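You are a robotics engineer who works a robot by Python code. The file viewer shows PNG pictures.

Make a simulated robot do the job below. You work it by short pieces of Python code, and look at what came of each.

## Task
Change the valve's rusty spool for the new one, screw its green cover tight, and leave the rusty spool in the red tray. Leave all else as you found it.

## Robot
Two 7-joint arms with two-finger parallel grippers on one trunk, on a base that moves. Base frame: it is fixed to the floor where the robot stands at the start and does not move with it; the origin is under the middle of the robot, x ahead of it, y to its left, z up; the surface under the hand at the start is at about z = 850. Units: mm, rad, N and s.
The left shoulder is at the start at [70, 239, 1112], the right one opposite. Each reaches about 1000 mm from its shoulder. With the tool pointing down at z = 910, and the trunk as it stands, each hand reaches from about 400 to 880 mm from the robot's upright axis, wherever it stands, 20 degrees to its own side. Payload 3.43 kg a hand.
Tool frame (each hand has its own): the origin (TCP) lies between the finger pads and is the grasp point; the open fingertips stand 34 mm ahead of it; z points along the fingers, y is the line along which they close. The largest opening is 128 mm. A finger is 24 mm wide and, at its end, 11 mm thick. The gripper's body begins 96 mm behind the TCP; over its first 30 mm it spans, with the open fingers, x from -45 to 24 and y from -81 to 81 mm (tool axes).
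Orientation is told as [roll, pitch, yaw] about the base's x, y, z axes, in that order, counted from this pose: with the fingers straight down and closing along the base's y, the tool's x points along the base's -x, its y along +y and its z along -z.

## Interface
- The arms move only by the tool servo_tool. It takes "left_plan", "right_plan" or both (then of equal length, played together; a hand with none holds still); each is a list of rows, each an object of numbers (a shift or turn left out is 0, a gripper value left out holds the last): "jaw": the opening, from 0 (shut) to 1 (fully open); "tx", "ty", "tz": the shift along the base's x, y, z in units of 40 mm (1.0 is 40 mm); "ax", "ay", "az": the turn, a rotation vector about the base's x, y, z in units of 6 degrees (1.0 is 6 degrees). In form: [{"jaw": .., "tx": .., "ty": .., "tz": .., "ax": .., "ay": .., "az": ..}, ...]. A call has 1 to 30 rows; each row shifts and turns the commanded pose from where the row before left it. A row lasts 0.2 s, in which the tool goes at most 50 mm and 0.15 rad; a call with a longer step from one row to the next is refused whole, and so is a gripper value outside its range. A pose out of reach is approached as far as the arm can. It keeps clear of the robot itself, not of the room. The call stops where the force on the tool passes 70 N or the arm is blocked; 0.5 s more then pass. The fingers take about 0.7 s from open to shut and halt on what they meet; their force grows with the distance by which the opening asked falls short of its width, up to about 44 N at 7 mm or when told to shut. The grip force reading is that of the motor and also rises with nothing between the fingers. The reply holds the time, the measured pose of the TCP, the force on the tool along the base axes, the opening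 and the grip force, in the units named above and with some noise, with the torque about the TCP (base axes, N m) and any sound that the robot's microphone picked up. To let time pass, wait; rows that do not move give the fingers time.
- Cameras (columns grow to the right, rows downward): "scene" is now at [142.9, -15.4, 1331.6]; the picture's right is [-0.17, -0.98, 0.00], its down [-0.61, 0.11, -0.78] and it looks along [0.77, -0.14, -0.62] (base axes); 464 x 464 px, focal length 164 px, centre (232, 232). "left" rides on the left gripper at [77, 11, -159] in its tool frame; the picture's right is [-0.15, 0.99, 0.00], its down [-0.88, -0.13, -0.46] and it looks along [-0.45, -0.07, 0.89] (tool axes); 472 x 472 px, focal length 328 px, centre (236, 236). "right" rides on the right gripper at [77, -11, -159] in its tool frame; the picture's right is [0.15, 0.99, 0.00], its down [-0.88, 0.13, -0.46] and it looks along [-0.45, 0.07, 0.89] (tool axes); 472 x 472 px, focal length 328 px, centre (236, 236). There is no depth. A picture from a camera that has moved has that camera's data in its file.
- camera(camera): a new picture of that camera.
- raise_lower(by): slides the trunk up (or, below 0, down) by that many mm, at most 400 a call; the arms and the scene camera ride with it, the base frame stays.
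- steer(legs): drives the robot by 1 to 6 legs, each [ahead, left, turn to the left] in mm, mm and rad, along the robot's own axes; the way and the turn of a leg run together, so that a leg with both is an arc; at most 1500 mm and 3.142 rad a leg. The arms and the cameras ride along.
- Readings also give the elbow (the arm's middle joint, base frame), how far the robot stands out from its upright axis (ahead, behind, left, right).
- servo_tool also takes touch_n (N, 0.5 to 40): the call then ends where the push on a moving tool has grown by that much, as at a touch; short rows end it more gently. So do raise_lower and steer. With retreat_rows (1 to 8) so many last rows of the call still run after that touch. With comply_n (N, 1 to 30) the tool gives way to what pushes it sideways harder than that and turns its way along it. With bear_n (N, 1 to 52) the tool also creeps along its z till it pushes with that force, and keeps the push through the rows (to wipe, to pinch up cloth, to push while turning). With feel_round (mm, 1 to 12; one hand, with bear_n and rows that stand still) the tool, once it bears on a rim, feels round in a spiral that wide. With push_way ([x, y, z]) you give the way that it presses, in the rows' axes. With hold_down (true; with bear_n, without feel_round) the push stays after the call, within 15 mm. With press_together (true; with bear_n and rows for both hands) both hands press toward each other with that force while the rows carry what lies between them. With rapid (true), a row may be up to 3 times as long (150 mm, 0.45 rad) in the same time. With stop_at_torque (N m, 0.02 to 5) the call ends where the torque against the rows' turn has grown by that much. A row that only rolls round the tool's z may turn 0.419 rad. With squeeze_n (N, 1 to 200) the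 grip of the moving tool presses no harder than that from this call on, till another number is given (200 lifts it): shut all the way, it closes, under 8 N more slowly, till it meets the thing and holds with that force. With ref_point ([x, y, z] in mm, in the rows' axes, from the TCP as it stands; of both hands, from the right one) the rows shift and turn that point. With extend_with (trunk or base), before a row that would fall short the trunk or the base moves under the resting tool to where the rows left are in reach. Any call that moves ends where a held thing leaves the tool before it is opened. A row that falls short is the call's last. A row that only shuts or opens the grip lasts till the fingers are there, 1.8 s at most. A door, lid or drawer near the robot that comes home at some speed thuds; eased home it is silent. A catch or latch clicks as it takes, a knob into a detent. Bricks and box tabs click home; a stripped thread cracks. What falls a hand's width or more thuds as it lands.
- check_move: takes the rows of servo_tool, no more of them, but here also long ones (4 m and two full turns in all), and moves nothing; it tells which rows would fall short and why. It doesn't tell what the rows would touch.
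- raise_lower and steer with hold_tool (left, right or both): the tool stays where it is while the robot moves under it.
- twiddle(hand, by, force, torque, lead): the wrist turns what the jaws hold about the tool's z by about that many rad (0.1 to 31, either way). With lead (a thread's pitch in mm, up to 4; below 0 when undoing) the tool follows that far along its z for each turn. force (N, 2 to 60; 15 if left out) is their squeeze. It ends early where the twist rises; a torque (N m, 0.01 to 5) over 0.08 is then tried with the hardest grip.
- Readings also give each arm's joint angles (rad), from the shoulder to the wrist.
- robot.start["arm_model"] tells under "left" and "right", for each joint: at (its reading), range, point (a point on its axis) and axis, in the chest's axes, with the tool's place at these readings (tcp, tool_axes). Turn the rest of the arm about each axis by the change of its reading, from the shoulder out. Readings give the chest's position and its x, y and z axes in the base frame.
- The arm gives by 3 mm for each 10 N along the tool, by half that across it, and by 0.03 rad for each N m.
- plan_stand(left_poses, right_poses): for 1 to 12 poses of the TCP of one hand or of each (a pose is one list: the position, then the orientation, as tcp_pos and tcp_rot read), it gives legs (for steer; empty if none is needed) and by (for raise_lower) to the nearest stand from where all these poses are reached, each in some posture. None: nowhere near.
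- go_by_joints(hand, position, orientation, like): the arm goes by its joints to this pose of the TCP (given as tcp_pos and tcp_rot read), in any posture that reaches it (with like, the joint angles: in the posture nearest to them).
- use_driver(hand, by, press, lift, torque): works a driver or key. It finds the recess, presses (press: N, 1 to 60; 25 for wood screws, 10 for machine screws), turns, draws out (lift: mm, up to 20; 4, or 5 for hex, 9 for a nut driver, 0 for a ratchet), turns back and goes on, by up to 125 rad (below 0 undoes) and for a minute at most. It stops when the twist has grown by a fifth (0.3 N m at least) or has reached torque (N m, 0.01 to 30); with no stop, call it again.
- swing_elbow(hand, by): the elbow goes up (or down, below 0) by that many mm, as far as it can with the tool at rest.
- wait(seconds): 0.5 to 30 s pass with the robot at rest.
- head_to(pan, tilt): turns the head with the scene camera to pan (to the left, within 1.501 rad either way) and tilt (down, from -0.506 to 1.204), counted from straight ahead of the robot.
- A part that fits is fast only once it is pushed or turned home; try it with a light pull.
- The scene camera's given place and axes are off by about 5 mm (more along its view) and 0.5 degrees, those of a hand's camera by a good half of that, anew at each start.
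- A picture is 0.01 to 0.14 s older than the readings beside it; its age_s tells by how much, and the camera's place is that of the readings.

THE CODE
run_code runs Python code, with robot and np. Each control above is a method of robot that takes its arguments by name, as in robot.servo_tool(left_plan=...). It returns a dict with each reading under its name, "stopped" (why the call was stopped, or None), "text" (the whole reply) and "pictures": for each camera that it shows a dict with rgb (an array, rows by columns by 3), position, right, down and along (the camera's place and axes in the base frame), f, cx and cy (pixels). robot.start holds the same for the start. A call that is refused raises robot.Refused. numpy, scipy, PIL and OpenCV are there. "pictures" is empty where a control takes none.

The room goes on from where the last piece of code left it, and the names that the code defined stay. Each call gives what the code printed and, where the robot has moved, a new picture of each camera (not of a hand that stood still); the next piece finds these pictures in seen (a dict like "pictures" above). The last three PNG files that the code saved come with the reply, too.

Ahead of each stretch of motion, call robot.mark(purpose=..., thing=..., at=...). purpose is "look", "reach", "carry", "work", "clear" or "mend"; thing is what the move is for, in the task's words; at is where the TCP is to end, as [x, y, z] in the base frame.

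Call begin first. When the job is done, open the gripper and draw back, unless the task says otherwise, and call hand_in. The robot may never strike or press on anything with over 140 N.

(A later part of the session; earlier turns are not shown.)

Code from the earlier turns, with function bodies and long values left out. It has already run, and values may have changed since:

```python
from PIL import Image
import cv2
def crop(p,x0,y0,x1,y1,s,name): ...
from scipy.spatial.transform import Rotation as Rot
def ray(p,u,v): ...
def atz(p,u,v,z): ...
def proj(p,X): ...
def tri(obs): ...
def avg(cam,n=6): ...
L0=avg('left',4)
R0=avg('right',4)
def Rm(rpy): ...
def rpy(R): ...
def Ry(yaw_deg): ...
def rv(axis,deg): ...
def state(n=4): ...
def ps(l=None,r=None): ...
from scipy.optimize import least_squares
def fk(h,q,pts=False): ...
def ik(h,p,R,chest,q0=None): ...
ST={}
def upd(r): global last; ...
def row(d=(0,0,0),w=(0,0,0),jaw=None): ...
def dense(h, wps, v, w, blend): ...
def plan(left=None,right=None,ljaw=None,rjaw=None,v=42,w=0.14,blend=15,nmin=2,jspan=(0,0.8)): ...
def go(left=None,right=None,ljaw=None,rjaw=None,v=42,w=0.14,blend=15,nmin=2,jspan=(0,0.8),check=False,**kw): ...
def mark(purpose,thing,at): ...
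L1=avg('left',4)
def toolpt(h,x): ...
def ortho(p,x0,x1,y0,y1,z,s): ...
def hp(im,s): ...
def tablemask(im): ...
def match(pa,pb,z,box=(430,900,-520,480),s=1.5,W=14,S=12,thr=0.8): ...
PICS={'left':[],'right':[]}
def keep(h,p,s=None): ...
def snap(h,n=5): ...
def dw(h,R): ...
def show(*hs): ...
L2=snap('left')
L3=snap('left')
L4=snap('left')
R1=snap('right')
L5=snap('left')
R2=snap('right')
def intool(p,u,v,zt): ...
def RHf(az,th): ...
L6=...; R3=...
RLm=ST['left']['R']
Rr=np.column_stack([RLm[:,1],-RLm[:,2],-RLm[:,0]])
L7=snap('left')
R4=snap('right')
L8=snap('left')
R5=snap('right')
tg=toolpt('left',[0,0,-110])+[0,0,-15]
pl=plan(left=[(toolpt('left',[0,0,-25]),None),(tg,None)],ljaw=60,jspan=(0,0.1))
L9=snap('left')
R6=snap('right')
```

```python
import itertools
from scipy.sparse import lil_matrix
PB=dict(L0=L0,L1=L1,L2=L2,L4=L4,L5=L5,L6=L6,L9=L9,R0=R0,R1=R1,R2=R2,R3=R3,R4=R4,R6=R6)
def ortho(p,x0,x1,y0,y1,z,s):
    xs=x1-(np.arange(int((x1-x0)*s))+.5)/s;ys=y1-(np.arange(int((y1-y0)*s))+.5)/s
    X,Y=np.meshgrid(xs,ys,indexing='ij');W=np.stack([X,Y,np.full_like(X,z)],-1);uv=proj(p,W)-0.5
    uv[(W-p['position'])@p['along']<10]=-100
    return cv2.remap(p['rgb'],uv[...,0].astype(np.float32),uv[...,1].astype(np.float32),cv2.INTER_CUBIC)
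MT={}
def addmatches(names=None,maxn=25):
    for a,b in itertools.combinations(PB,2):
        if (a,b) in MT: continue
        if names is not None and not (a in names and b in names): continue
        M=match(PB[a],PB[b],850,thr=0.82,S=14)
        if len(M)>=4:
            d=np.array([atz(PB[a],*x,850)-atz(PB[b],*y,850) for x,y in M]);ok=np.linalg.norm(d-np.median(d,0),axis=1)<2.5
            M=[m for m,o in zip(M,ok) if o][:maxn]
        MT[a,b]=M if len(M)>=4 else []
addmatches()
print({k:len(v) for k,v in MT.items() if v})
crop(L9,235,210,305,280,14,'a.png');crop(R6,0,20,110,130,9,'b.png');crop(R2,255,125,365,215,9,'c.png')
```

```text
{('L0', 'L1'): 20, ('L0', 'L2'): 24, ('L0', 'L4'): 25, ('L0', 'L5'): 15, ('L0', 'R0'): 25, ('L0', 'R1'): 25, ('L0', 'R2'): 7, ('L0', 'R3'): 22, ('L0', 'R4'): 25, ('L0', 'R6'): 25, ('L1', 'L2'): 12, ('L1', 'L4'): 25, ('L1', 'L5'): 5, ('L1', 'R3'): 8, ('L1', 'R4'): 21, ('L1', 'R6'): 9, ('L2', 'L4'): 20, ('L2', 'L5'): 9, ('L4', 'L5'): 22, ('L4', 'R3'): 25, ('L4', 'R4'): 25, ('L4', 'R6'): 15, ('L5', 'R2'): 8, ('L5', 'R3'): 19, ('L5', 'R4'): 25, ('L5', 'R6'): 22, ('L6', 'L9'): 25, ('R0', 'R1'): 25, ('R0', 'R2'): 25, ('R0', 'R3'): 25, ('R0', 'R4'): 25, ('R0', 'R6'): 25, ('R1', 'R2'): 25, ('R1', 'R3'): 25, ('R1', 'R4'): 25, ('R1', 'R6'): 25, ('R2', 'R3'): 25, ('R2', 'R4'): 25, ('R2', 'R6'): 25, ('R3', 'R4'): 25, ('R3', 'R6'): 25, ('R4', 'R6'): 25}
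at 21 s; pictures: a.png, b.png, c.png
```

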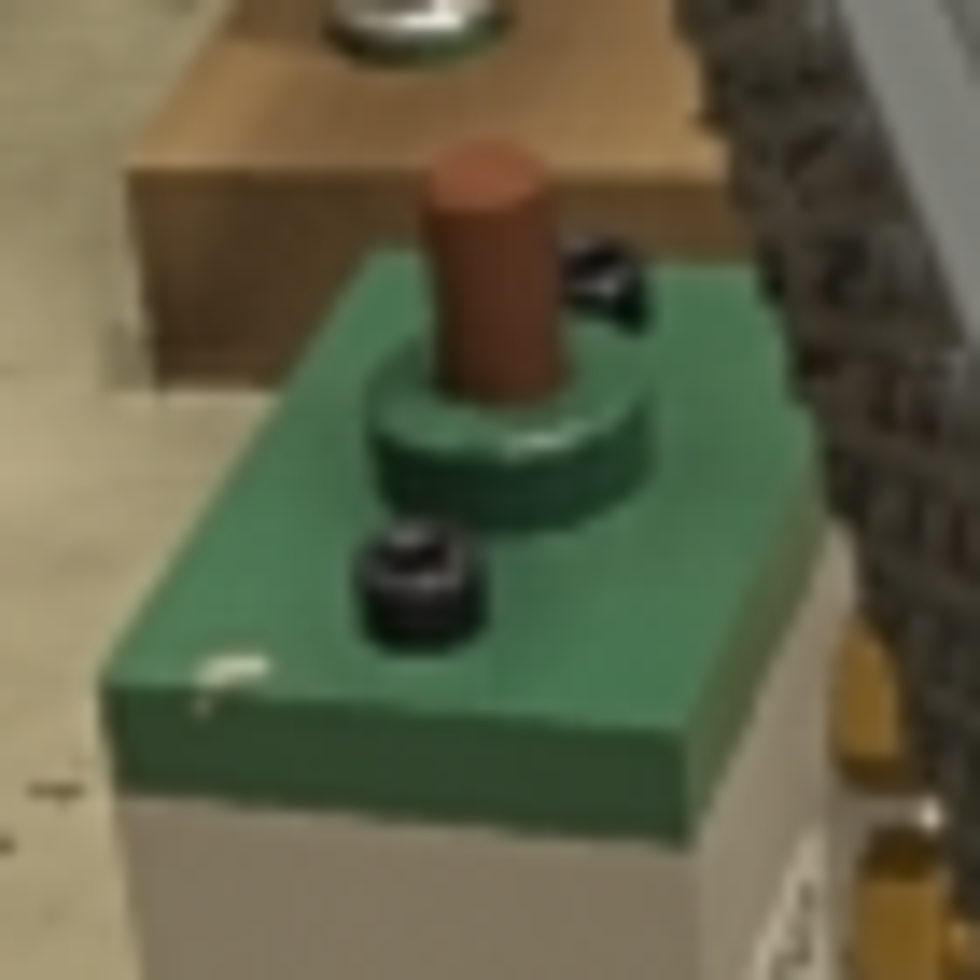

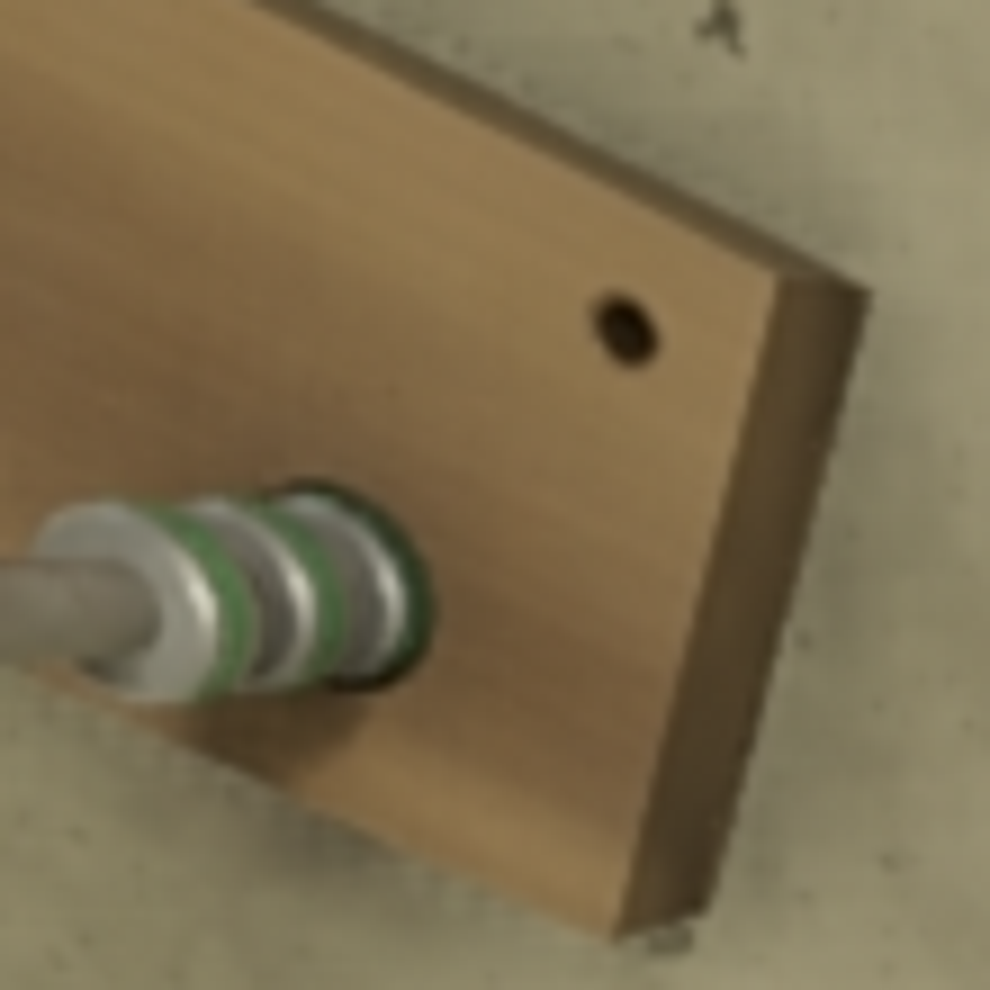

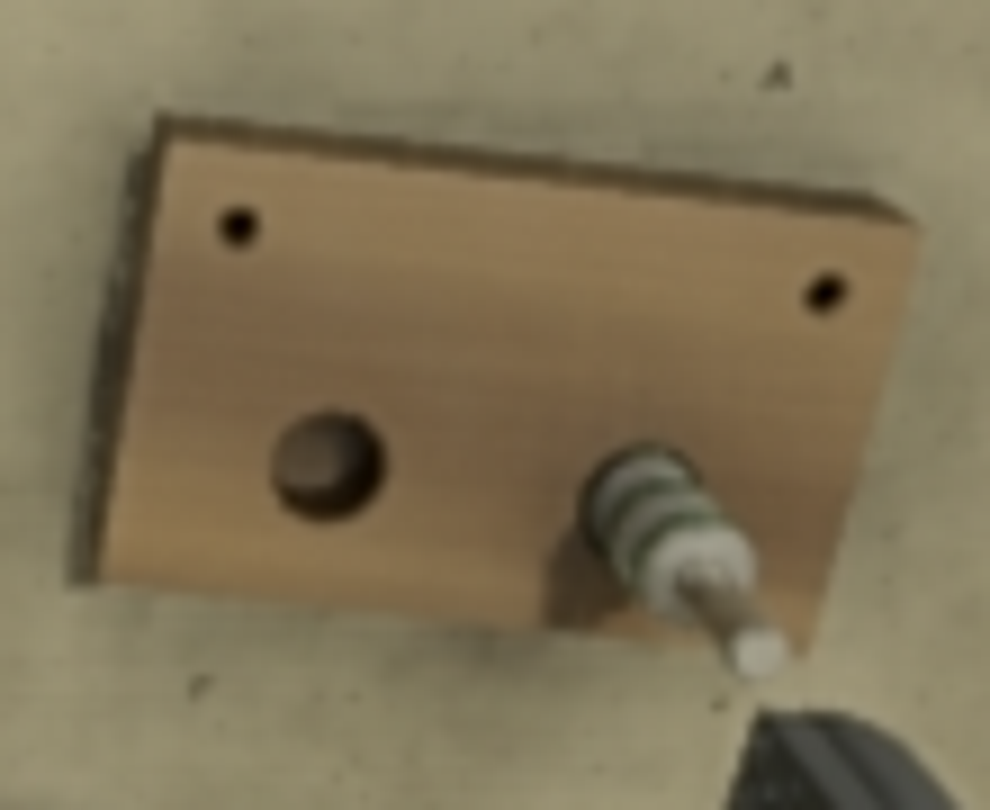

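```python
r6=lambda u,v:('R6',170+u/7,70+v/7);r3=lambda u,v:('R3',130+u/5,60+v/5);l9=lambda u,v:('L9',235+u/14,210+v/14)
r6b=lambda u,v:('R6',u/9,20+v/9);r2=lambda u,v:('R2',255+u/9,125+v/9);r0=lambda u,v:('R0',150+u/8,225+v/8);l9b=lambda u,v:('L9',130+u/4.5,100+v/4.5)
OB=dict(cA=[r6(565,647),r3(600,459),l9(98,682)],cB=[r6(724,378),r3(697,293),l9(686,733)],cC=[r6(155,415),r3(347,314),l9(375,247)],
 sL=[r6(578,485),r3(606,358),l9(419,553)],sR=[r6(292,313),r3(431,252),l9(597,262)],stem=[r6(436,422),r3(519,318),l9(484,175)],
 h1=[r6b(625,329),r2(824,292),r0(787,317)],h2=[r2(238,226),r0(193,260)],bA=[r6b(612,942),r2(806,655),r0(817,622),l9(125,170)],bB=[r6b(778,274),r2(921,226),r0(877,262)],
 big=[r2(329,465),r0(318,463),l9b(645,443)],new=[r2(758,652),l9b(584,298)])
TIP=[('R6','R6',170+460/7,70+763/7),('L9','R6',130+477/4.5,100+322/4.5)]  # (picture, picture giving right pose)
CAL={'L':np.zeros(6),'R':np.zeros(6)}
def corr(p,c,e=np.zeros(6)):
    q=dict(p);E=Rot.from_rotvec(e[3:]).as_matrix();tR=p['tR'];tp=p['tp']
    D=E@tR@Rot.from_rotvec(c[3:]).as_matrix()@tR.T
    q['position']=tp+e[:3]+E@(p['position']-tp+tR@c[:3])
    for k in ['right','down','along']: q[k]=D@p[k]
    q['tp']=tp+e[:3];q['tR']=E@tR
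    return q
def atzv(p,uv,z):
    d=p['along']+np.outer((uv[:,0]-p['cx'])/p['f'],p['right'])+np.outer((uv[:,1]-p['cy'])/p['f'],p['down'])
    return p['position']+d*((z-p['position'][2])/d[:,2])[:,None]
def BA(verbose=True):
    global PT,CP,TIPT,ZT
    names=list(PB);pn=list(OB);X0=np.array([tri([(PB[n],u,v) for n,u,v in OB[k]])[0] for k in pn])
    MM={k:(np.array([m[0] for m in v]),np.array([m[1] for m in v])) for k,v in MT.items() if v and k[0] in PB and k[1] in PB}
    sc=np.array([2.5,2.5,3.5,.005,.005,.005]);se=np.array([.6,.6,.9,.0012,.0012,.0012])
    def un(x):
        c={'L':x[:6]*sc,'R':x[6:12]*sc};zt=850+x[12];tip=np.array([0,0,87])+x[13:16]*[.6,.4,3]
        e=x[16:16+6*len(names)].reshape(-1,6)*se
        return c,zt,tip,{n:corr(PB[n],c[n[0]],e[i]) for i,n in enumerate(names)},X0+x[16+6*len(names):].reshape(-1,3),e
    def f(x,split=False):
        c,zt,tip,C,X,e=un(x);a=[];b=[]
        for (i,j),(u,v) in MM.items():
            W=(atzv(C[i],u,zt)+atzv(C[j],v,zt))/2;a+=[(proj(C[i],W)-u).ravel(),(proj(C[j],W)-v).ravel()]
        for k,Xk in zip(pn,X):
            for n,u,v in OB[k]: b.append(proj(C[n],Xk)-[u,v])
        for n,m,u,v in TIP: b.append(proj(C[n],C[m]['tp']+C[m]['tR']@tip)-[u,v])
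        q=corr(L3,c['L']);k=[intool(q,130+497/5,70+560/5,32.5)[1]/.4,intool(q,130+450/5,70+250/5,32.5)[1]/.6]
        a=np.concatenate(a);b=np.concatenate(b)
        if split: return a,b
        rb=lambda r:r/(1+(r/2)**2)**.25
        return np.r_[rb(a/0.2)*0.5,rb(b/0.3),k,x[:16+6*len(names)]]
    s=least_squares(f,np.zeros(16+6*len(names)+3*len(pn)),max_nfev=25)
    c,ZT,TIPT,CP,X,e=un(s.x);CAL.update(c);PT=dict(zip(pn,X));a,b=f(s.x,True);sd=np.sqrt(np.diag(np.linalg.inv(s.jac.T@s.jac)))
    print('rms',a.std(),np.median(abs(a)),b.std(),'zt',ZT,'tip',TIPT)
    for k,o in (('L',0),('R',6)): print(k,c[k][:3],np.degrees(c[k][3:]),'+-',sd[o:o+3]*sc[:3])
    if verbose:
        for i,n in enumerate(names): print(n,e[i,:3].round(1),np.degrees(e[i,3:]).round(2))
    for i,k in enumerate(pn): print(k,PT[k].round(1),sd[16+6*len(names)+3*i:][:3].round(1))
import time;t0=time.time();BA();print(time.time()-t0)
```

```text
rms 0.09994363495665552 0.03965528248738792 0.1109099022944796 zt 850.0086578261398 tip [-0.037 -0.332 90.092]
L [-4.495  1.34  -0.19 ] [ 0.124 -0.361 -0.234] +- [0.672 0.36  0.766]
R [ 0.931  0.567 -2.084] [ 0.174 -0.029  0.209] +- [0.549 0.478 0.831]
L0 [-0.1 -0.1  0.2] [-0.   -0.02  0.02]
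L1 [ 0.5 -0.1 -0.2] [-0.01 -0.01 -0.08]
L2 [ 0.1  0.9 -0.3] [-0.   -0.02  0.07]
L4 [-0.1 -0.8 -0.5] [-0.03  0.01 -0.02]
L5 [-0.6  0.8  0.9] [0.02 0.01 0.  ]
L6 [-0.2  0.1 -0.2] [ 0.02  0.01 -0.02]
L9 [ 0.4 -0.1  0.2] [-0.01 -0.01  0.  ]
R0 [ 0.3 -1.1  0.7] [-0.07 -0.04 -0.03]
R1 [ 0.7  0.3 -0.1] [0.   0.02 0.02]
R2 [-0.9  0.5  0.6] [0.02 0.   0.01]
R3 [0.8 0.6 0.6] [-0.06 -0.   -0.05]
R4 [ 0.1 -1.  -0.8] [0.03 0.01 0.02]
R6 [-0.8  0.  -1.1] [0.05 0.02 0.02]
cA [634.2  18.7 939.1] [0.5 0.4 0.7]
cB [590.4  19.9 939.1] [0.4 0.4 0.7]
cC [632.6 -48.9 939.8] [0.5 0.5 0.8]
sL [612.2   8.  945.1] [0.4 0.4 0.7]
sR [610.5 -37.8 945. ] [0.5 0.4 0.8]
stem [611.3 -14.9 964.2] [0.4 0.4 0.7]
h1 [ 638.6 -198.1  879. ] [0.5 0.5 0.9]
h2 [ 642.2 -308.   879.3] [0.8 0.7 1.5]
bA [ 708.2 -180.9  879. ] [0.6 0.5 0.8]
bB [ 624.5 -183.8  878.8] [0.5 0.5 0.9]
big [ 683.5 -281.8  879.8] [0.6 0.6 0.9]
new [ 682.8 -221.7  961.5] [0.6 0.7 0.8]
4.397236585617065
at 21 s; pictures: none, as the robot has not moved
```

```python
def cc(p,h): return corr(p,CAL[h[0].upper()])
def view(p,h,X,half,s,name,marks=()):
    q=cc(p,h);u,v=proj(q,X).round().astype(int);x0,y0=u-half,v-half
    im=np.array(Image.fromarray(p['rgb']).crop((x0,y0,u+half,v+half)).resize((2*half*s,2*half*s),Image.BICUBIC))
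    for m in marks:
        a=(proj(q,m)-[x0,y0])*s;cv2.drawMarker(im,(int(a[0]),int(a[1])),(255,0,255),cv2.MARKER_CROSS,9,1)
    Image.fromarray(im).save(name);print(name,'origin',x0,y0,'scale',s)
sL=np.array([612.1,8.1,945.]);sR=np.array([610.5,-37.9,945.])
Rd=Ry(-70);tg=sL+[0,0,6]-Rd@TIPT
mark('reach','left cover screw',tg)
go(right=[(tg+[0,0,25],Rd),(tg,Rd)],v=30)
L10=snap('left');R7=snap('right')
view(R7,'r',sL,45,10,'a.png',[sL,toolpt('right',TIPT)]);view(L10,'l',sL,45,10,'b.png',[sL,toolpt('right',TIPT)]);print(toolpt('right',TIPT))
```

```text
t 24.6 stopped: None [("right joints allow a turn about the tool's z of", [3.491, -2.793])]
  right p [ 612.6    7.5 1041. ] rpy [ -0.17  -0.63 -70.13] F [ 0.6  0.1 -0.3] T [-0.01 -0.02  0.  ] gap 4.3 g 44.0 q [ 1.89 -0.08 -1.8   1.72 -1.28  1.29 -0.2 ]
a.png origin 191 135 scale 10
b.png origin 219 205 scale 10
[612.383   6.328 950.915]
at 25 s; pictures: scene, right, a.png, b.png
```

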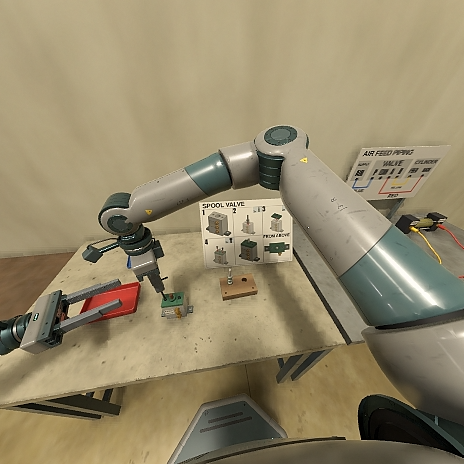

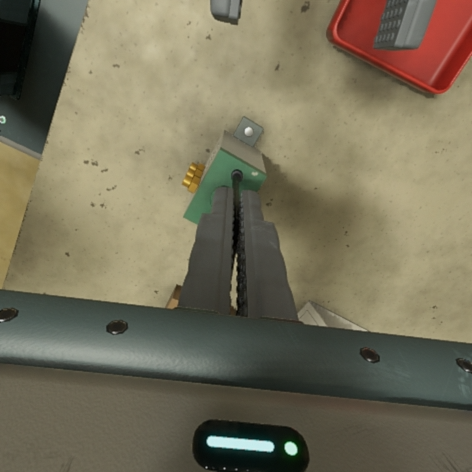

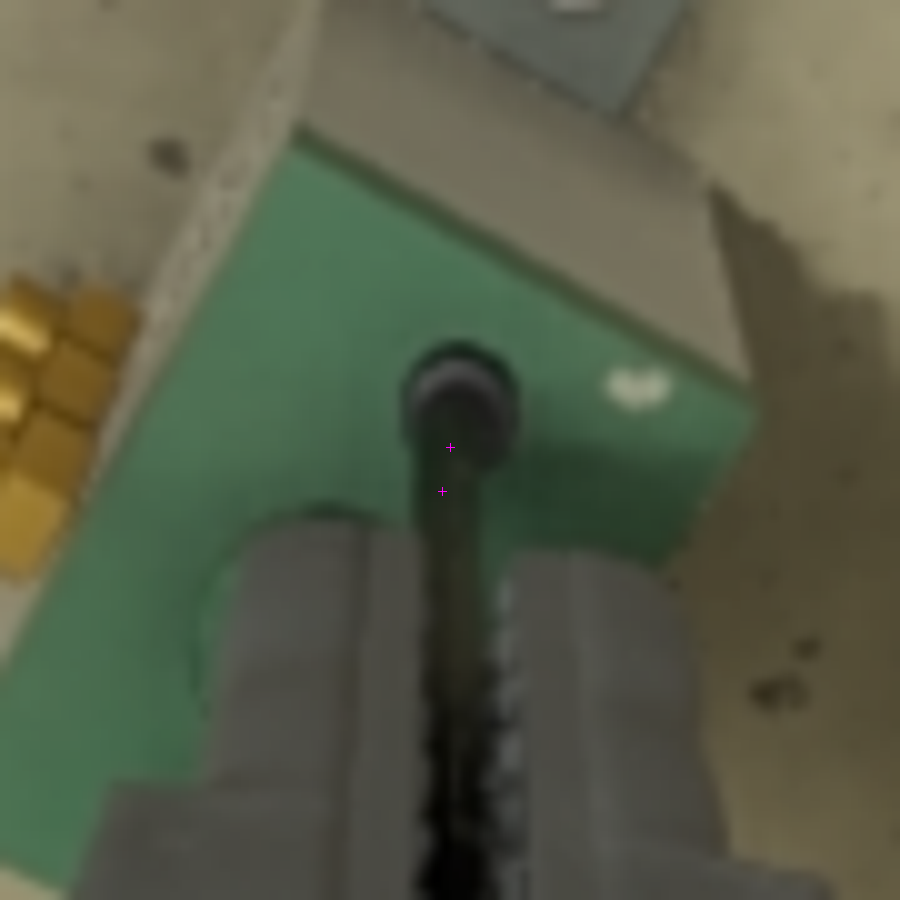

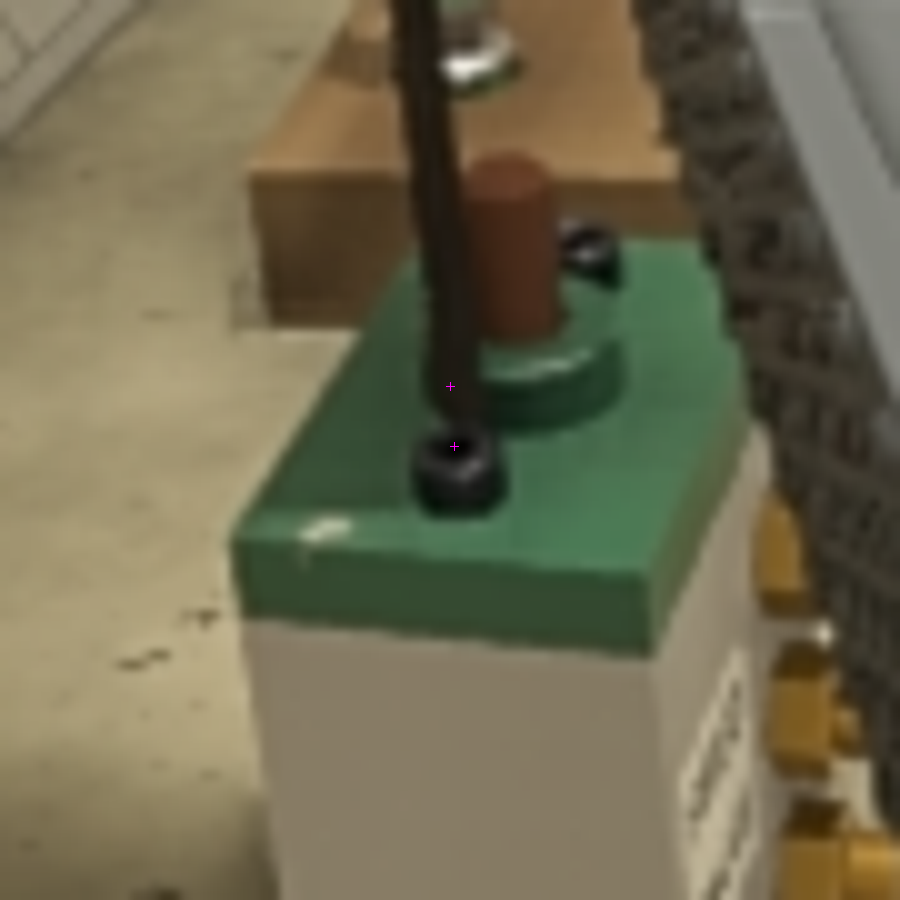

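```python
for h in ['right','left']:
  for p in PICS[h]:
    print(h,p['tR'].T@(p['position']-p['tp']),(p['tR'].T@p['along']).round(4)*1000,(p['tR'].T@p['right']).round(4)*1000)
print(list(last['pictures']))
for k in last['pictures']: print(k,last['pictures'][k]['position'])
print(seen['right']['position'],R7['position'],seen['right']['along'],R7['along'])
```

```text
right [  77.5     -9.759 -159.39 ] [-449.2   68.5  890.8] [146.3 989.2  -2.2]
right [  78.1    -11.26  -160.089] [-449.    66.9  891. ] [145.1 989.4  -1.2]
right [  76.288  -11.835 -158.588] [-448.2   67.2  891.4] [146.  989.3  -1.2]
right [  78.162  -10.32  -158.643] [-451.    67.2  890. ] [146.7 989.2  -0.3]
right [  77.206   -9.716 -161.089] [-450.8   66.2  890.2] [145.3 989.4   0. ]
right [  78.04    -9.186 -157.77 ] [-452.6   65.1  889.3] [145.2 989.4   1.4]
right [  76.998  -10.565 -159.949] [-451.9   64.4  889.7] [146.2 989.3   2.7]
right [  79.98   -11.241 -158.956] [-449.    66.7  891.1] [147.  989.1   0.1]
left [  76.874   13.012 -158.587] [-449.3  -67.9  890.8] [-147.2  989.1    1.1]
left [  76.763   13.413 -159.53 ] [-451.6  -65.8  889.8] [-145.   989.5   -0.4]
left [  78.511   11.893 -157.858] [-451.3  -67.6  889.8] [-147.5  989.1    0.3]
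left [  78.296   11.832 -157.958] [-450.4  -67.3  890.3] [-147.7  989.1    0.1]
left [  77.214   11.384 -158.558] [-450.1  -66.8  890.5] [-145.9  989.3    0.4]
left [  77.415   11.58  -157.845] [-451.2  -66.9  889.9] [-147.1  989.2   -0.3]
left [  76.432   13.099 -160.389] [-450.7  -70.3  889.8] [-146.6  989.2    4. ]
left [  76.141   12.727 -160.466] [-449.2  -68.1  890.8] [-147.4  989.1    1.3]
left [  75.751   12.482 -158.894] [-450.1  -64.3  890.7] [-144.6  989.5   -1.6]
left [  77.091   13.763 -159.859] [-450.1  -71.1  890.2] [-145.6  989.4    5.5]
left [  77.249   13.126 -159.977] [-450.8  -67.8  890.1] [-145.7  989.3    1.6]
[]
[ 574.7   80.7 1199.1] [ 574.7   80.7 1199.1] [ 0.216 -0.41  -0.886] [ 0.216 -0.41  -0.886]
at 25 s; pictures: none, as the robot has not moved
```

```python
def CM(p):
    u,s,vt=np.linalg.svd(np.column_stack([p['right'],p['down'],p['along']]));return u@vt
EXT={h:(np.mean([p['tR'].T@(p['position']-p['tp']) for p in PICS[h]],0),Rot.from_matrix([p['tR'].T@CM(p) for p in PICS[h]]).mean().as_matrix()) for h in PICS}
def fixp(h,p):
    c,Rc=EXT[h];R2_=CM(p)@Rc.T;p2=p['position']-R2_@c
    p['raw']=(p['tp'],p['tR'],p2,R2_);p['h']=h
    p['tp']=(p['tp']+p2)/2;p['tR']=Rot.from_matrix([p['tR'],R2_]).mean().as_matrix()
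    p['position']=p['tp']+p['tR']@c;p['right'],p['down'],p['along']=(p['tR']@Rc).T
    return p
for h in PICS:
    for p in PICS[h]: fixp(h,p)
def snap(h,n=5): return fixp(h,keep(h,avg(h,n)))
PB['R7']=R7;addmatches()
r7=lambda u,v:('R7',191+u/10,135+v/10)
OB['sL'].append(r7(461,417));OB['cA'].append(r7(760,412));OB['cB'].append(r7(292,135))
BA()
for h in EXT: print(h,EXT[h][0]+CAL[h[0].upper()][:3])
q=CP['R7'];print('tip',q['tp']+q['tR']@TIPT,np.degrees(rpy(q['tR'])))
```

```text
rms 0.0959101282382978 0.03494360481084868 0.12621367700968866 zt 850.7303918156168 tip [ 0.117 -0.114 90.452]
L [-4.55   0.965 -0.447] [ 0.16  -0.322 -0.243] +- [0.627 0.349 0.647]
R [-0.255  0.126 -3.076] [0.185 0.018 0.158] +- [0.418 0.388 0.702]
L0 [0.2 0.3 0.1] [ 0.01 -0.03  0.01]
L1 [0.3 0.6 0.2] [ 0.01 -0.02 -0.04]
L2 [-0.2  0.2 -0.6] [-0.   -0.02  0.05]
L4 [ 0.1 -1.2 -0.6] [-0.04  0.01 -0.01]
L5 [-0.5  0.8  0.6] [ 0.03  0.02 -0.  ]
L6 [-0.2  0.2 -0.5] [ 0.03  0.01 -0.02]
L9 [0.5 0.  0.4] [-0.04 -0.02  0.03]
R0 [ 0.1 -0.5  0.6] [-0.02 -0.03 -0.02]
R1 [0.3 0.1 0.2] [0.02 0.05 0.  ]
R2 [-0.8  0.3  0.2] [0. 0. 0.]
R3 [0.4 0.5 0.1] [-0.04  0.02 -0.04]
R4 [-0.1 -0.8 -0.1] [ 0.05  0.01 -0.01]
R6 [-0.4 -0.2 -0.9] [ 0.01 -0.03  0.02]
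R7 [ 0.4 -0.4 -0.2] [-0.02  0.02  0.03]
cA [635.   18.5 939.3] [0.4 0.3 0.7]
cB [591.1  19.9 939.1] [0.4 0.4 0.7]
cC [633.3 -49.2 939.9] [0.4 0.4 0.7]
sL [612.9   7.9 945.2] [0.4 0.3 0.7]
sR [611.2 -38.1 945.1] [0.4 0.4 0.7]
stem [612.1 -15.2 964.3] [0.4 0.4 0.7]
h1 [ 639.3 -198.4  879.8] [0.5 0.5 0.8]
h2 [ 642.9 -308.2  880.2] [0.8 0.6 1.5]
bA [ 708.8 -181.1  879.6] [0.5 0.5 0.7]
bB [ 625.1 -184.1  879.6] [0.5 0.5 0.9]
big [ 684.2 -282.   880.5] [0.6 0.6 0.9]
new [ 683.4 -221.8  962. ] [0.5 0.6 0.8]
left [  72.517   13.539 -159.531]
right [  77.529  -10.359 -162.385]
tip [612.118   7.159 950.116] [ -0.206  -0.604 -70.068]
at 25 s; pictures: none, as the robot has not moved
```

```python
mark('work','left cover screw',ST['right']['p'])
r=upd(robot.use_driver(hand='right',by=-19,press=10,lift=5,torque=3));print(r['text'])
L11=snap('left');R8=snap('right')
view(R8,'r',sL,45,10,'a.png',[sL]);view(L11,'l',sL,45,10,'b.png',[sL]);print(toolpt('right',TIPT))
```

```text
t: 87.7
left_tcp_pos: [586.3, 134.9, 1040.4]
left_tcp_rot: [-0.106, 1.565, 1.811]
left_force: [-0.1, 0.8, 0.6]
left_wrist_torque: [-0.01, 0.0, 0.03]
left_finger_gap: 60.3
left_grasp_force: 0.0
left_joint angles: [0.62, 1.532, -1.222, 2.143, 0.281, 0.688, -2.37]
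left_elbow: [260.1, 517.9, 1212.0]
right_tcp_pos: [614.9, 7.5, 1044.6]
right_tcp_rot: [0.001, 0.002, 0.829]
right_force: [-0.2, -0.2, -0.5]
right_wrist_torque: [0.0, 0.03, 0.01]
right_finger_gap: 4.3
right_grasp_force: 43.5
right_joint angles: [1.695, -0.051, -1.588, 1.719, -1.454, 1.525, -2.206]
right_elbow: [645.3, -335.1, 1289.0]
trunk travel left (down, up): [-722.0, 218.0]
robot x, y, heading: [153.5, -143.2, -0.008]
stands out: [564.0, 299.0, 743.0, 299.0]
chest position: [154.1, -143.0, 1242.3]
chest axes: [[1.0, -0.0015, -0.0032], [0.0015, 1.0, -0.0024], [0.0032, 0.0024, 1.0]]
head pan, tilt: [-0.175, 0.668]
turned: -13.509
a.png origin 193 129 scale 10
b.png origin 220 204 scale 10
[614.716   7.265 954.148]
at 88 s; pictures: scene, right, a.png, b.png
```

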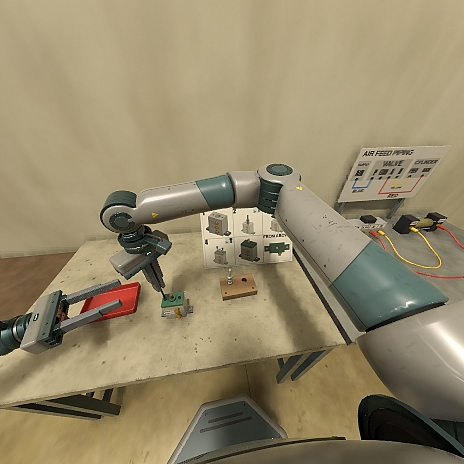

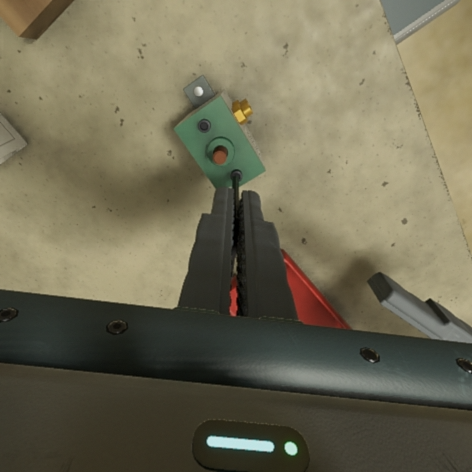

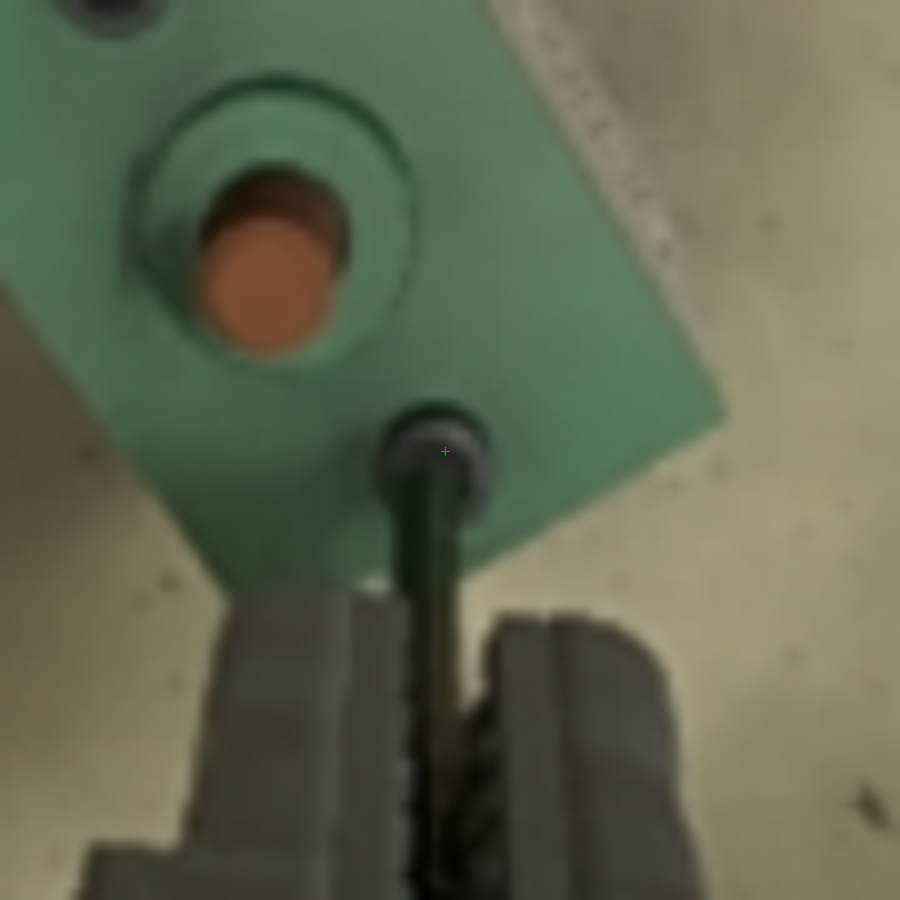

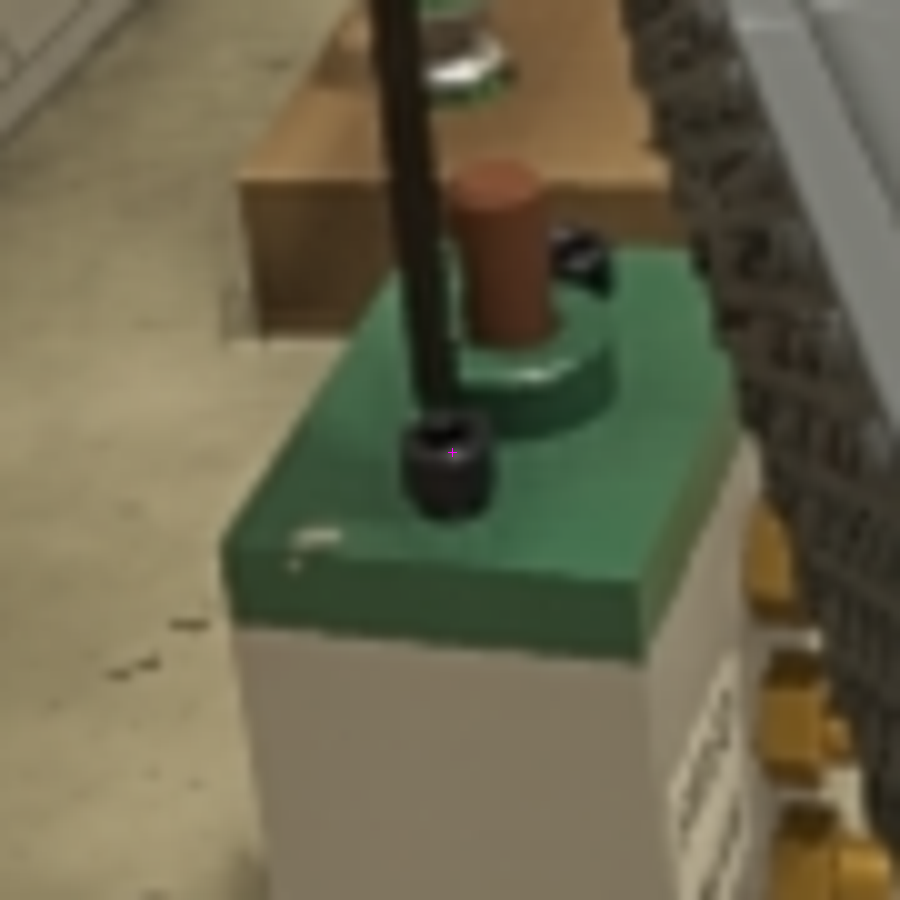

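```python
REFS=['R3','R6','R7','R0','R2','L0','L5']
def loc(p,refs=None,quiet=False):
    c=CAL[p['h'][0].upper()];q0=corr(p,c);W=[];U=[]
    for n in refs or REFS:
        M=match(CP[n],q0,ZT,thr=0.82,S=8)
        if len(M)>=4:
            W.append(atzv(CP[n],np.array([m[0] for m in M]),ZT));U.append(np.array([m[1] for m in M]))
    if not W: print('no matches');return q0
    W=np.concatenate(W);U=np.concatenate(U);se=np.array([.6,.6,.7,.0008,.0008,.0008])
    def f(x):
        r=(proj(corr(p,c,x*se),W)-U).ravel()/0.2;return np.r_[0.5*r/(1+(r/1.5)**2)**.4,x]
    s=least_squares(f,np.zeros(6));q=corr(p,c,s.x*se);q['cal']=True
    if not quiet: print('loc n',len(W),'med',np.median(abs(proj(q,W)-U)).round(2),'e',(s.x*se)[:3],'tp',q['tp'],'rpy',np.degrees(rpy(q['tR'])))
    return q
def cc(p,h=None): return p if p.get('cal') else corr(p,CAL[p['h'][0].upper()])
def look(h):
    q=loc(snap(h));ST[h]['p']=q['tp'].copy();ST[h]['R']=q['tR'].copy();return q
sL=np.array([612.9,7.9,945.1]);sR=np.array([611.2,-38.1,945.1])
q=look('right');print(toolpt('right',TIPT))
def over(s,dz,yaw=-70):
    Rd=Ry(yaw);tg=s+[0,0,dz]-Rd@TIPT;go(right=[(tg,Rd)],v=30)
def drive(by,s,**kw):
    r=upd(robot.use_driver(hand='right',by=by,press=kw.pop('press',10),lift=5,**kw));show('right')
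    print([l for l in r['text'].split('\n') if not l.startswith(('left_','right_','t:','trunk','robot','stands','chest','head'))])
    q=look('right');l=snap('left');print('tip',toolpt('right',TIPT))
    view(q,'r',s,45,8,'a.png',[s]);view(l,'l',s,45,10,'b.png',[s]);return q,l
mark('work','left cover screw',sL+[0,0,98]);over(sL,7.5)
R9,L12=drive(-19,sL,torque=3)
```

```text
loc n 411 med 0.07 e [-0.652 -0.388 -0.069] tp [ 613.548    8.102 1044.381] rpy [ 0.113  0.048 47.495]
[613.37    8.004 953.929]
t 91.6 stopped: None [("right joints allow a turn about the tool's z of", [3.491, -2.793])]
  right p [ 611.7    9.1 1042.5] rpy [ -0.34  -0.17 -69.73] F [-0.5 -1.2  0.1] T [0.01 0.   0.01] gap 4.3 g 43.9 q [ 1.68 -0.05 -1.58  1.72 -1.46  1.54 -0.16]
t 138.7 stopped: None [('turned', -8.762)]
  right p [ 613.1    8.8 1045. ] rpy [-0.06  0.11 56.32] F [-0.7  0.2 -0.2] T [ 0.02 -0.01 -0.04] gap 4.3 g 44.8 q [ 1.64 -0.05 -1.53  1.72 -1.5   1.6  -2.35]
['turned: -8.762']
loc n 388 med 0.06 e [-0.618 -1.766 -0.339] tp [ 613.019    8.153 1044.891] rpy [-0.117  0.153 56.263]
tip [613.067   7.689 954.44 ]
a.png origin 191 131 scale 8
b.png origin 220 204 scale 10
at 139 s; pictures: scene, right, a.png, b.png
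```

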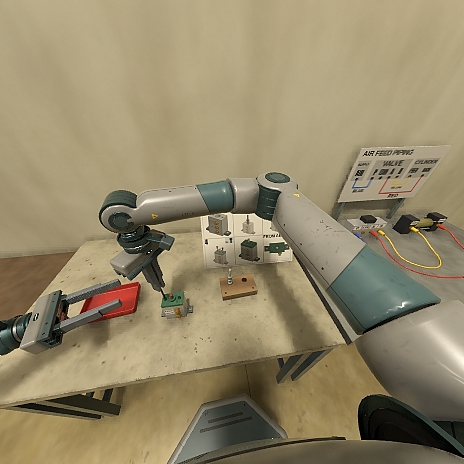

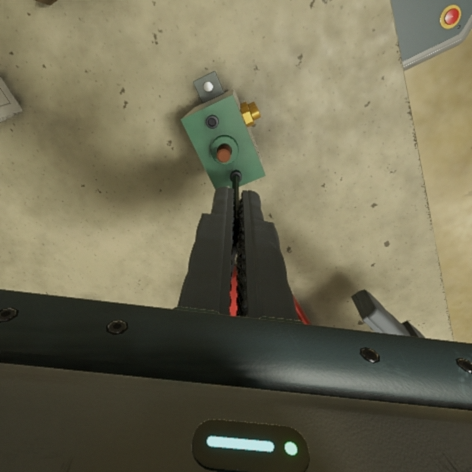

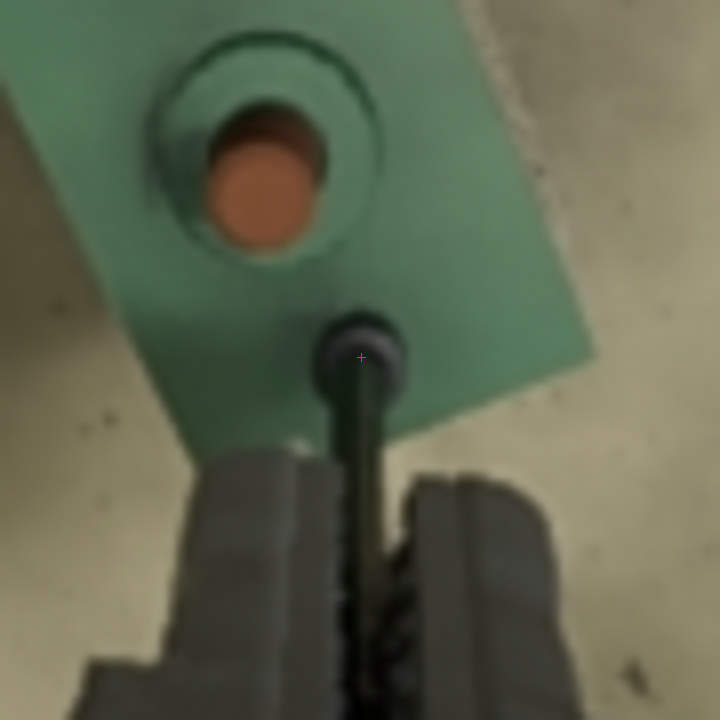

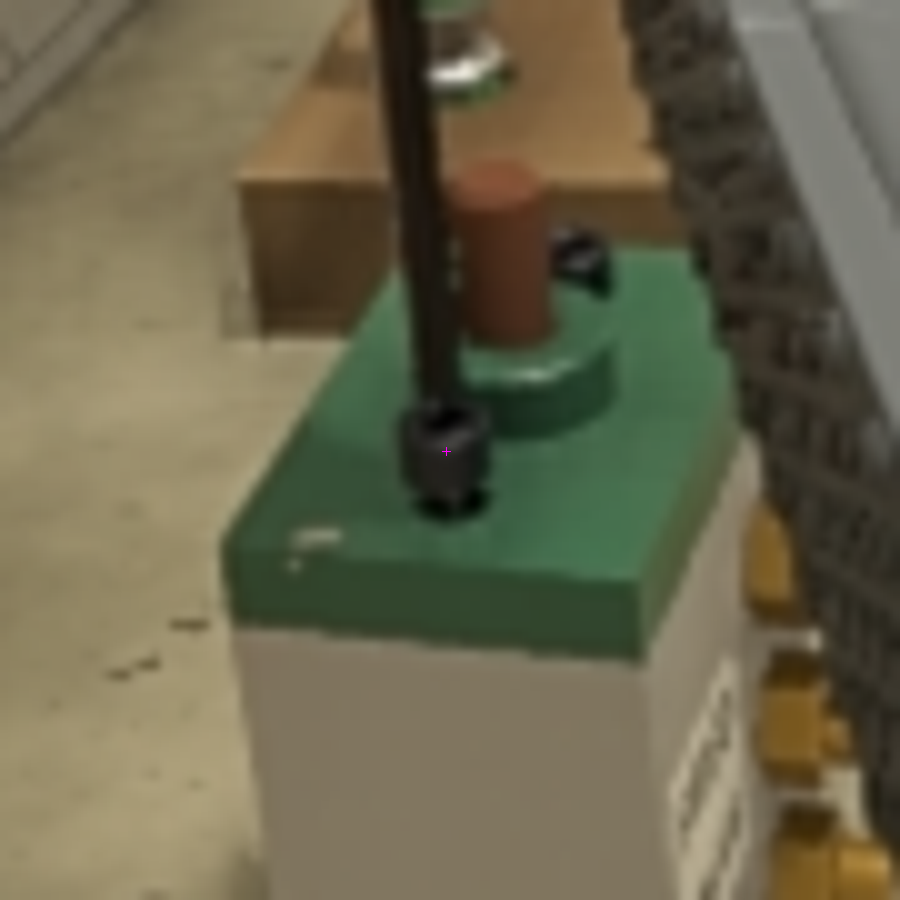

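```python
def headz(l,s,u,v):
    zs=np.arange(935,975,0.05);uv=proj(l,np.c_[np.tile(s[:2],(len(zs),1)),zs]);return zs[np.argmin(abs(uv[:,1]-v))]
R10,L13=drive(-19,sL,torque=3)
def strip(ps,box,s,name):
    ims=[np.array(Image.fromarray((255*(p['rgb']/255.)**0.6).astype(np.uint8)).crop(box).resize(((box[2]-box[0])*s,(box[3]-box[1])*s),Image.BICUBIC)) for p in ps]
    Image.fromarray(np.hstack(ims)).save(name)
strip([L9,L11,L12,L13],(255,232,275,262),15,'c.png')
print([(z,((proj(CP['L9'],[*sL[:2],z])-[255,232])*15).round()) for z in (939,945,947,949,951,953)])
```

```text
t 182.6 stopped: the bit has found no recess [('turned', -12.654)]
  right p [ 611.6    7.5 1042.9] rpy [-0.   -0.92 40.91] F [ 0.5 -0.6  0.2] T [-0.02  0.01  0.02] gap 4.3 g 44.0 q [ 1.65 -0.04 -1.53  1.74 -1.51  1.58 -2.07]
['turned: -12.654', 'stopped: the bit has found no recess']
loc n 403 med 0.06 e [-0.357 -0.505 -0.576] tp [ 611.863    7.732 1042.888] rpy [ 0.07  -0.937 40.934]
tip [612.894   8.623 952.446]
a.png origin 190 130 scale 8
b.png origin 220 204 scale 10
[(939, array([159., 341.])), (945, array([150., 266.])), (947, array([147., 240.])), (949, array([144., 215.])), (951, array([141., 189.])), (953, array([138., 163.]))]
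at 183 s; pictures: scene, right, a.png, b.png, c.png
```

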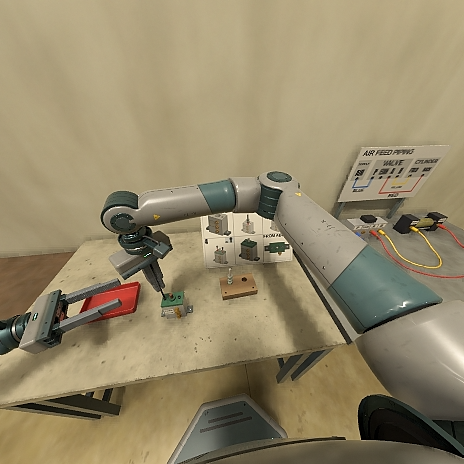

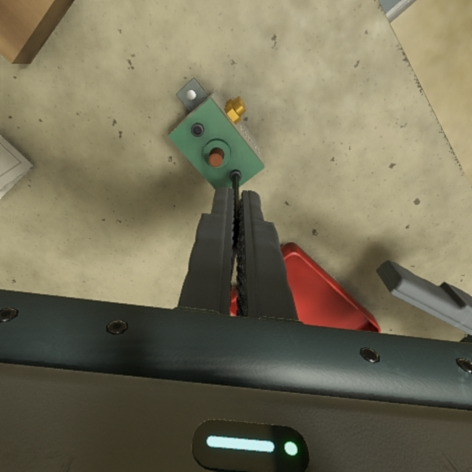

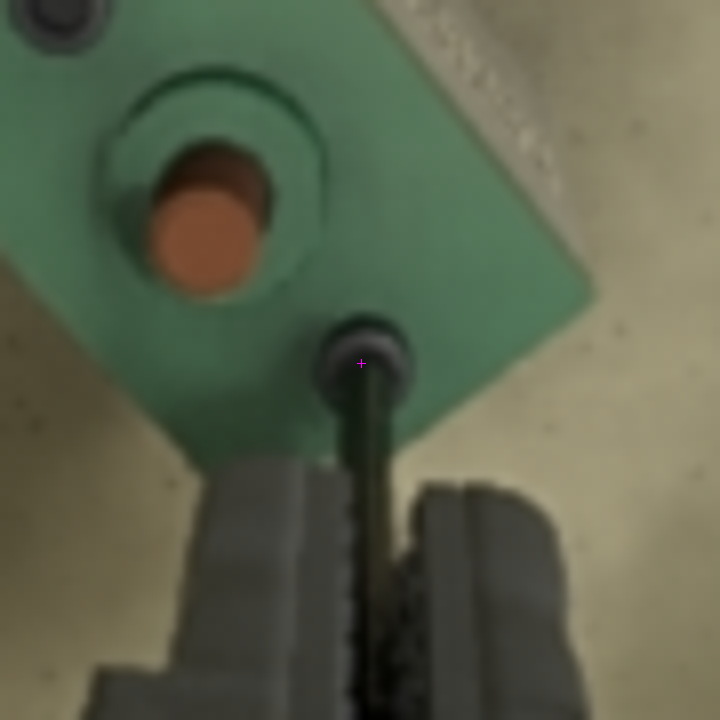

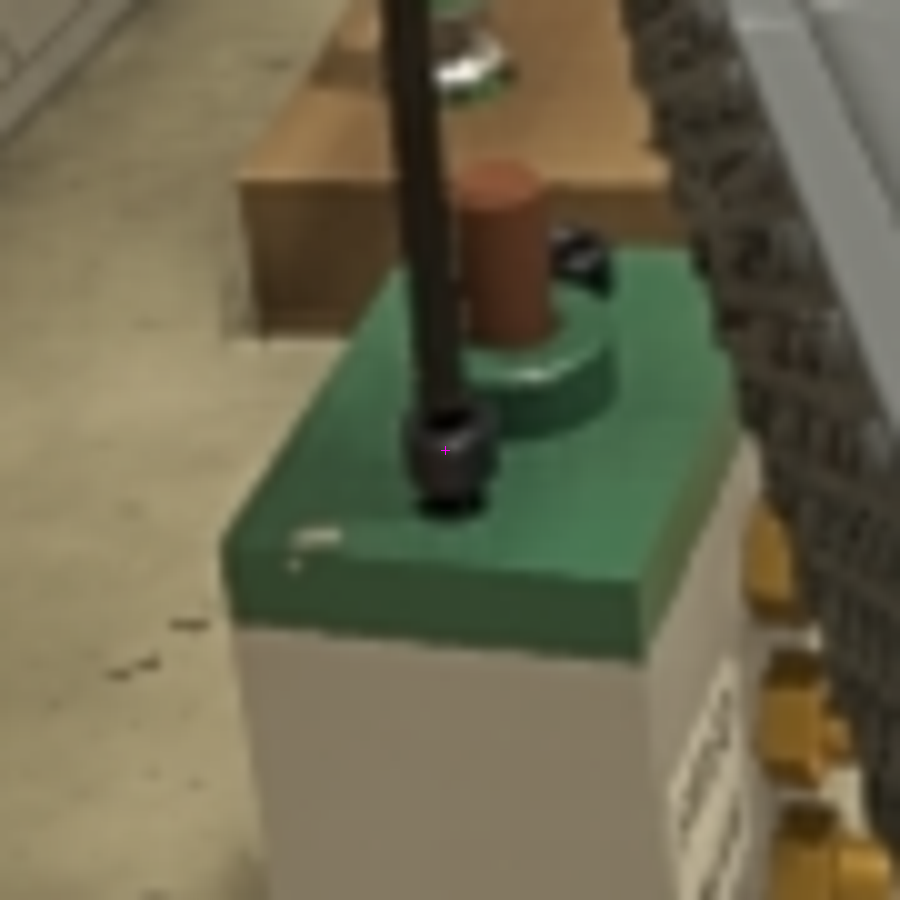

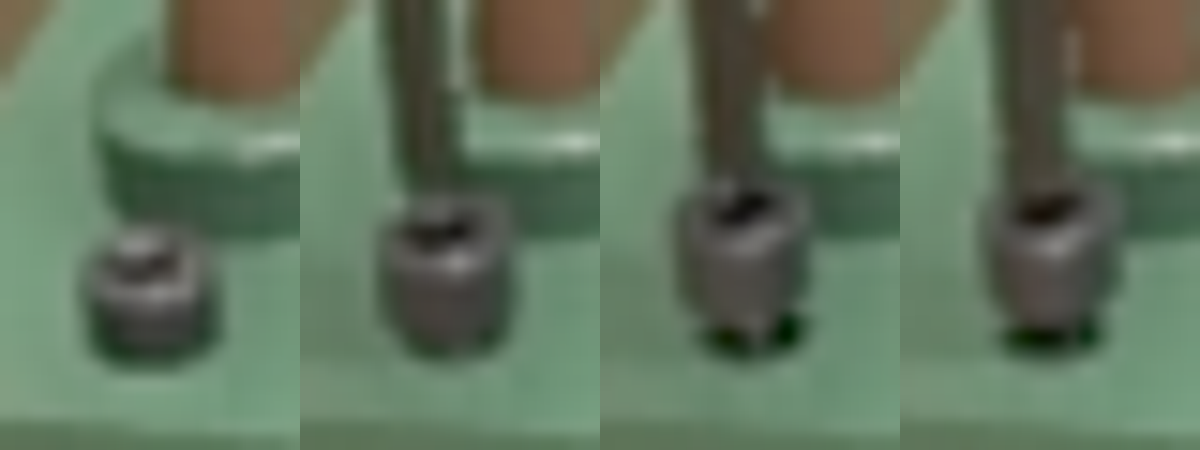

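```python
p0=ST['right']['p'];Rd=Ry(-50);tg=sR+[0,0,6]-Rd@TIPT
mark('reach','right cover screw',tg)
go(right=[([p0[0],p0[1],1068],Ry(20)),([tg[0],tg[1],1068],Ry(-25)),(tg,Rd)],v=14,blend=8)
R11=look('right');print(toolpt('right',TIPT)-sR);L14=snap('left')
view(R11,'r',sR,45,8,'a.png',[sR]);view(L14,'l',sR,45,10,'b.png',[sR])
```

```text
t 185.9 stopped: None [("right joints allow a turn about the tool's z of", [4.014, -2.443])]
  right p [ 611.   -37.2 1041.9] rpy [ -0.4    0.   -49.85] F [-0.4  0.  -0.6] T [0.03 0.   0.01] gap 4.3 g 43.9 q [ 1.69  0.05 -1.58  1.84 -1.46  1.54 -0.49]
loc n 302 med 0.06 e [ 0.722 -0.577  0.001] tp [ 611.525  -37.712 1042.026] rpy [ -0.431  -0.14  -49.831]
[-0.214 -0.204  6.477]
a.png origin 191 132 scale 8
b.png origin 232 183 scale 10
at 186 s; pictures: scene, right, a.png, b.png
```

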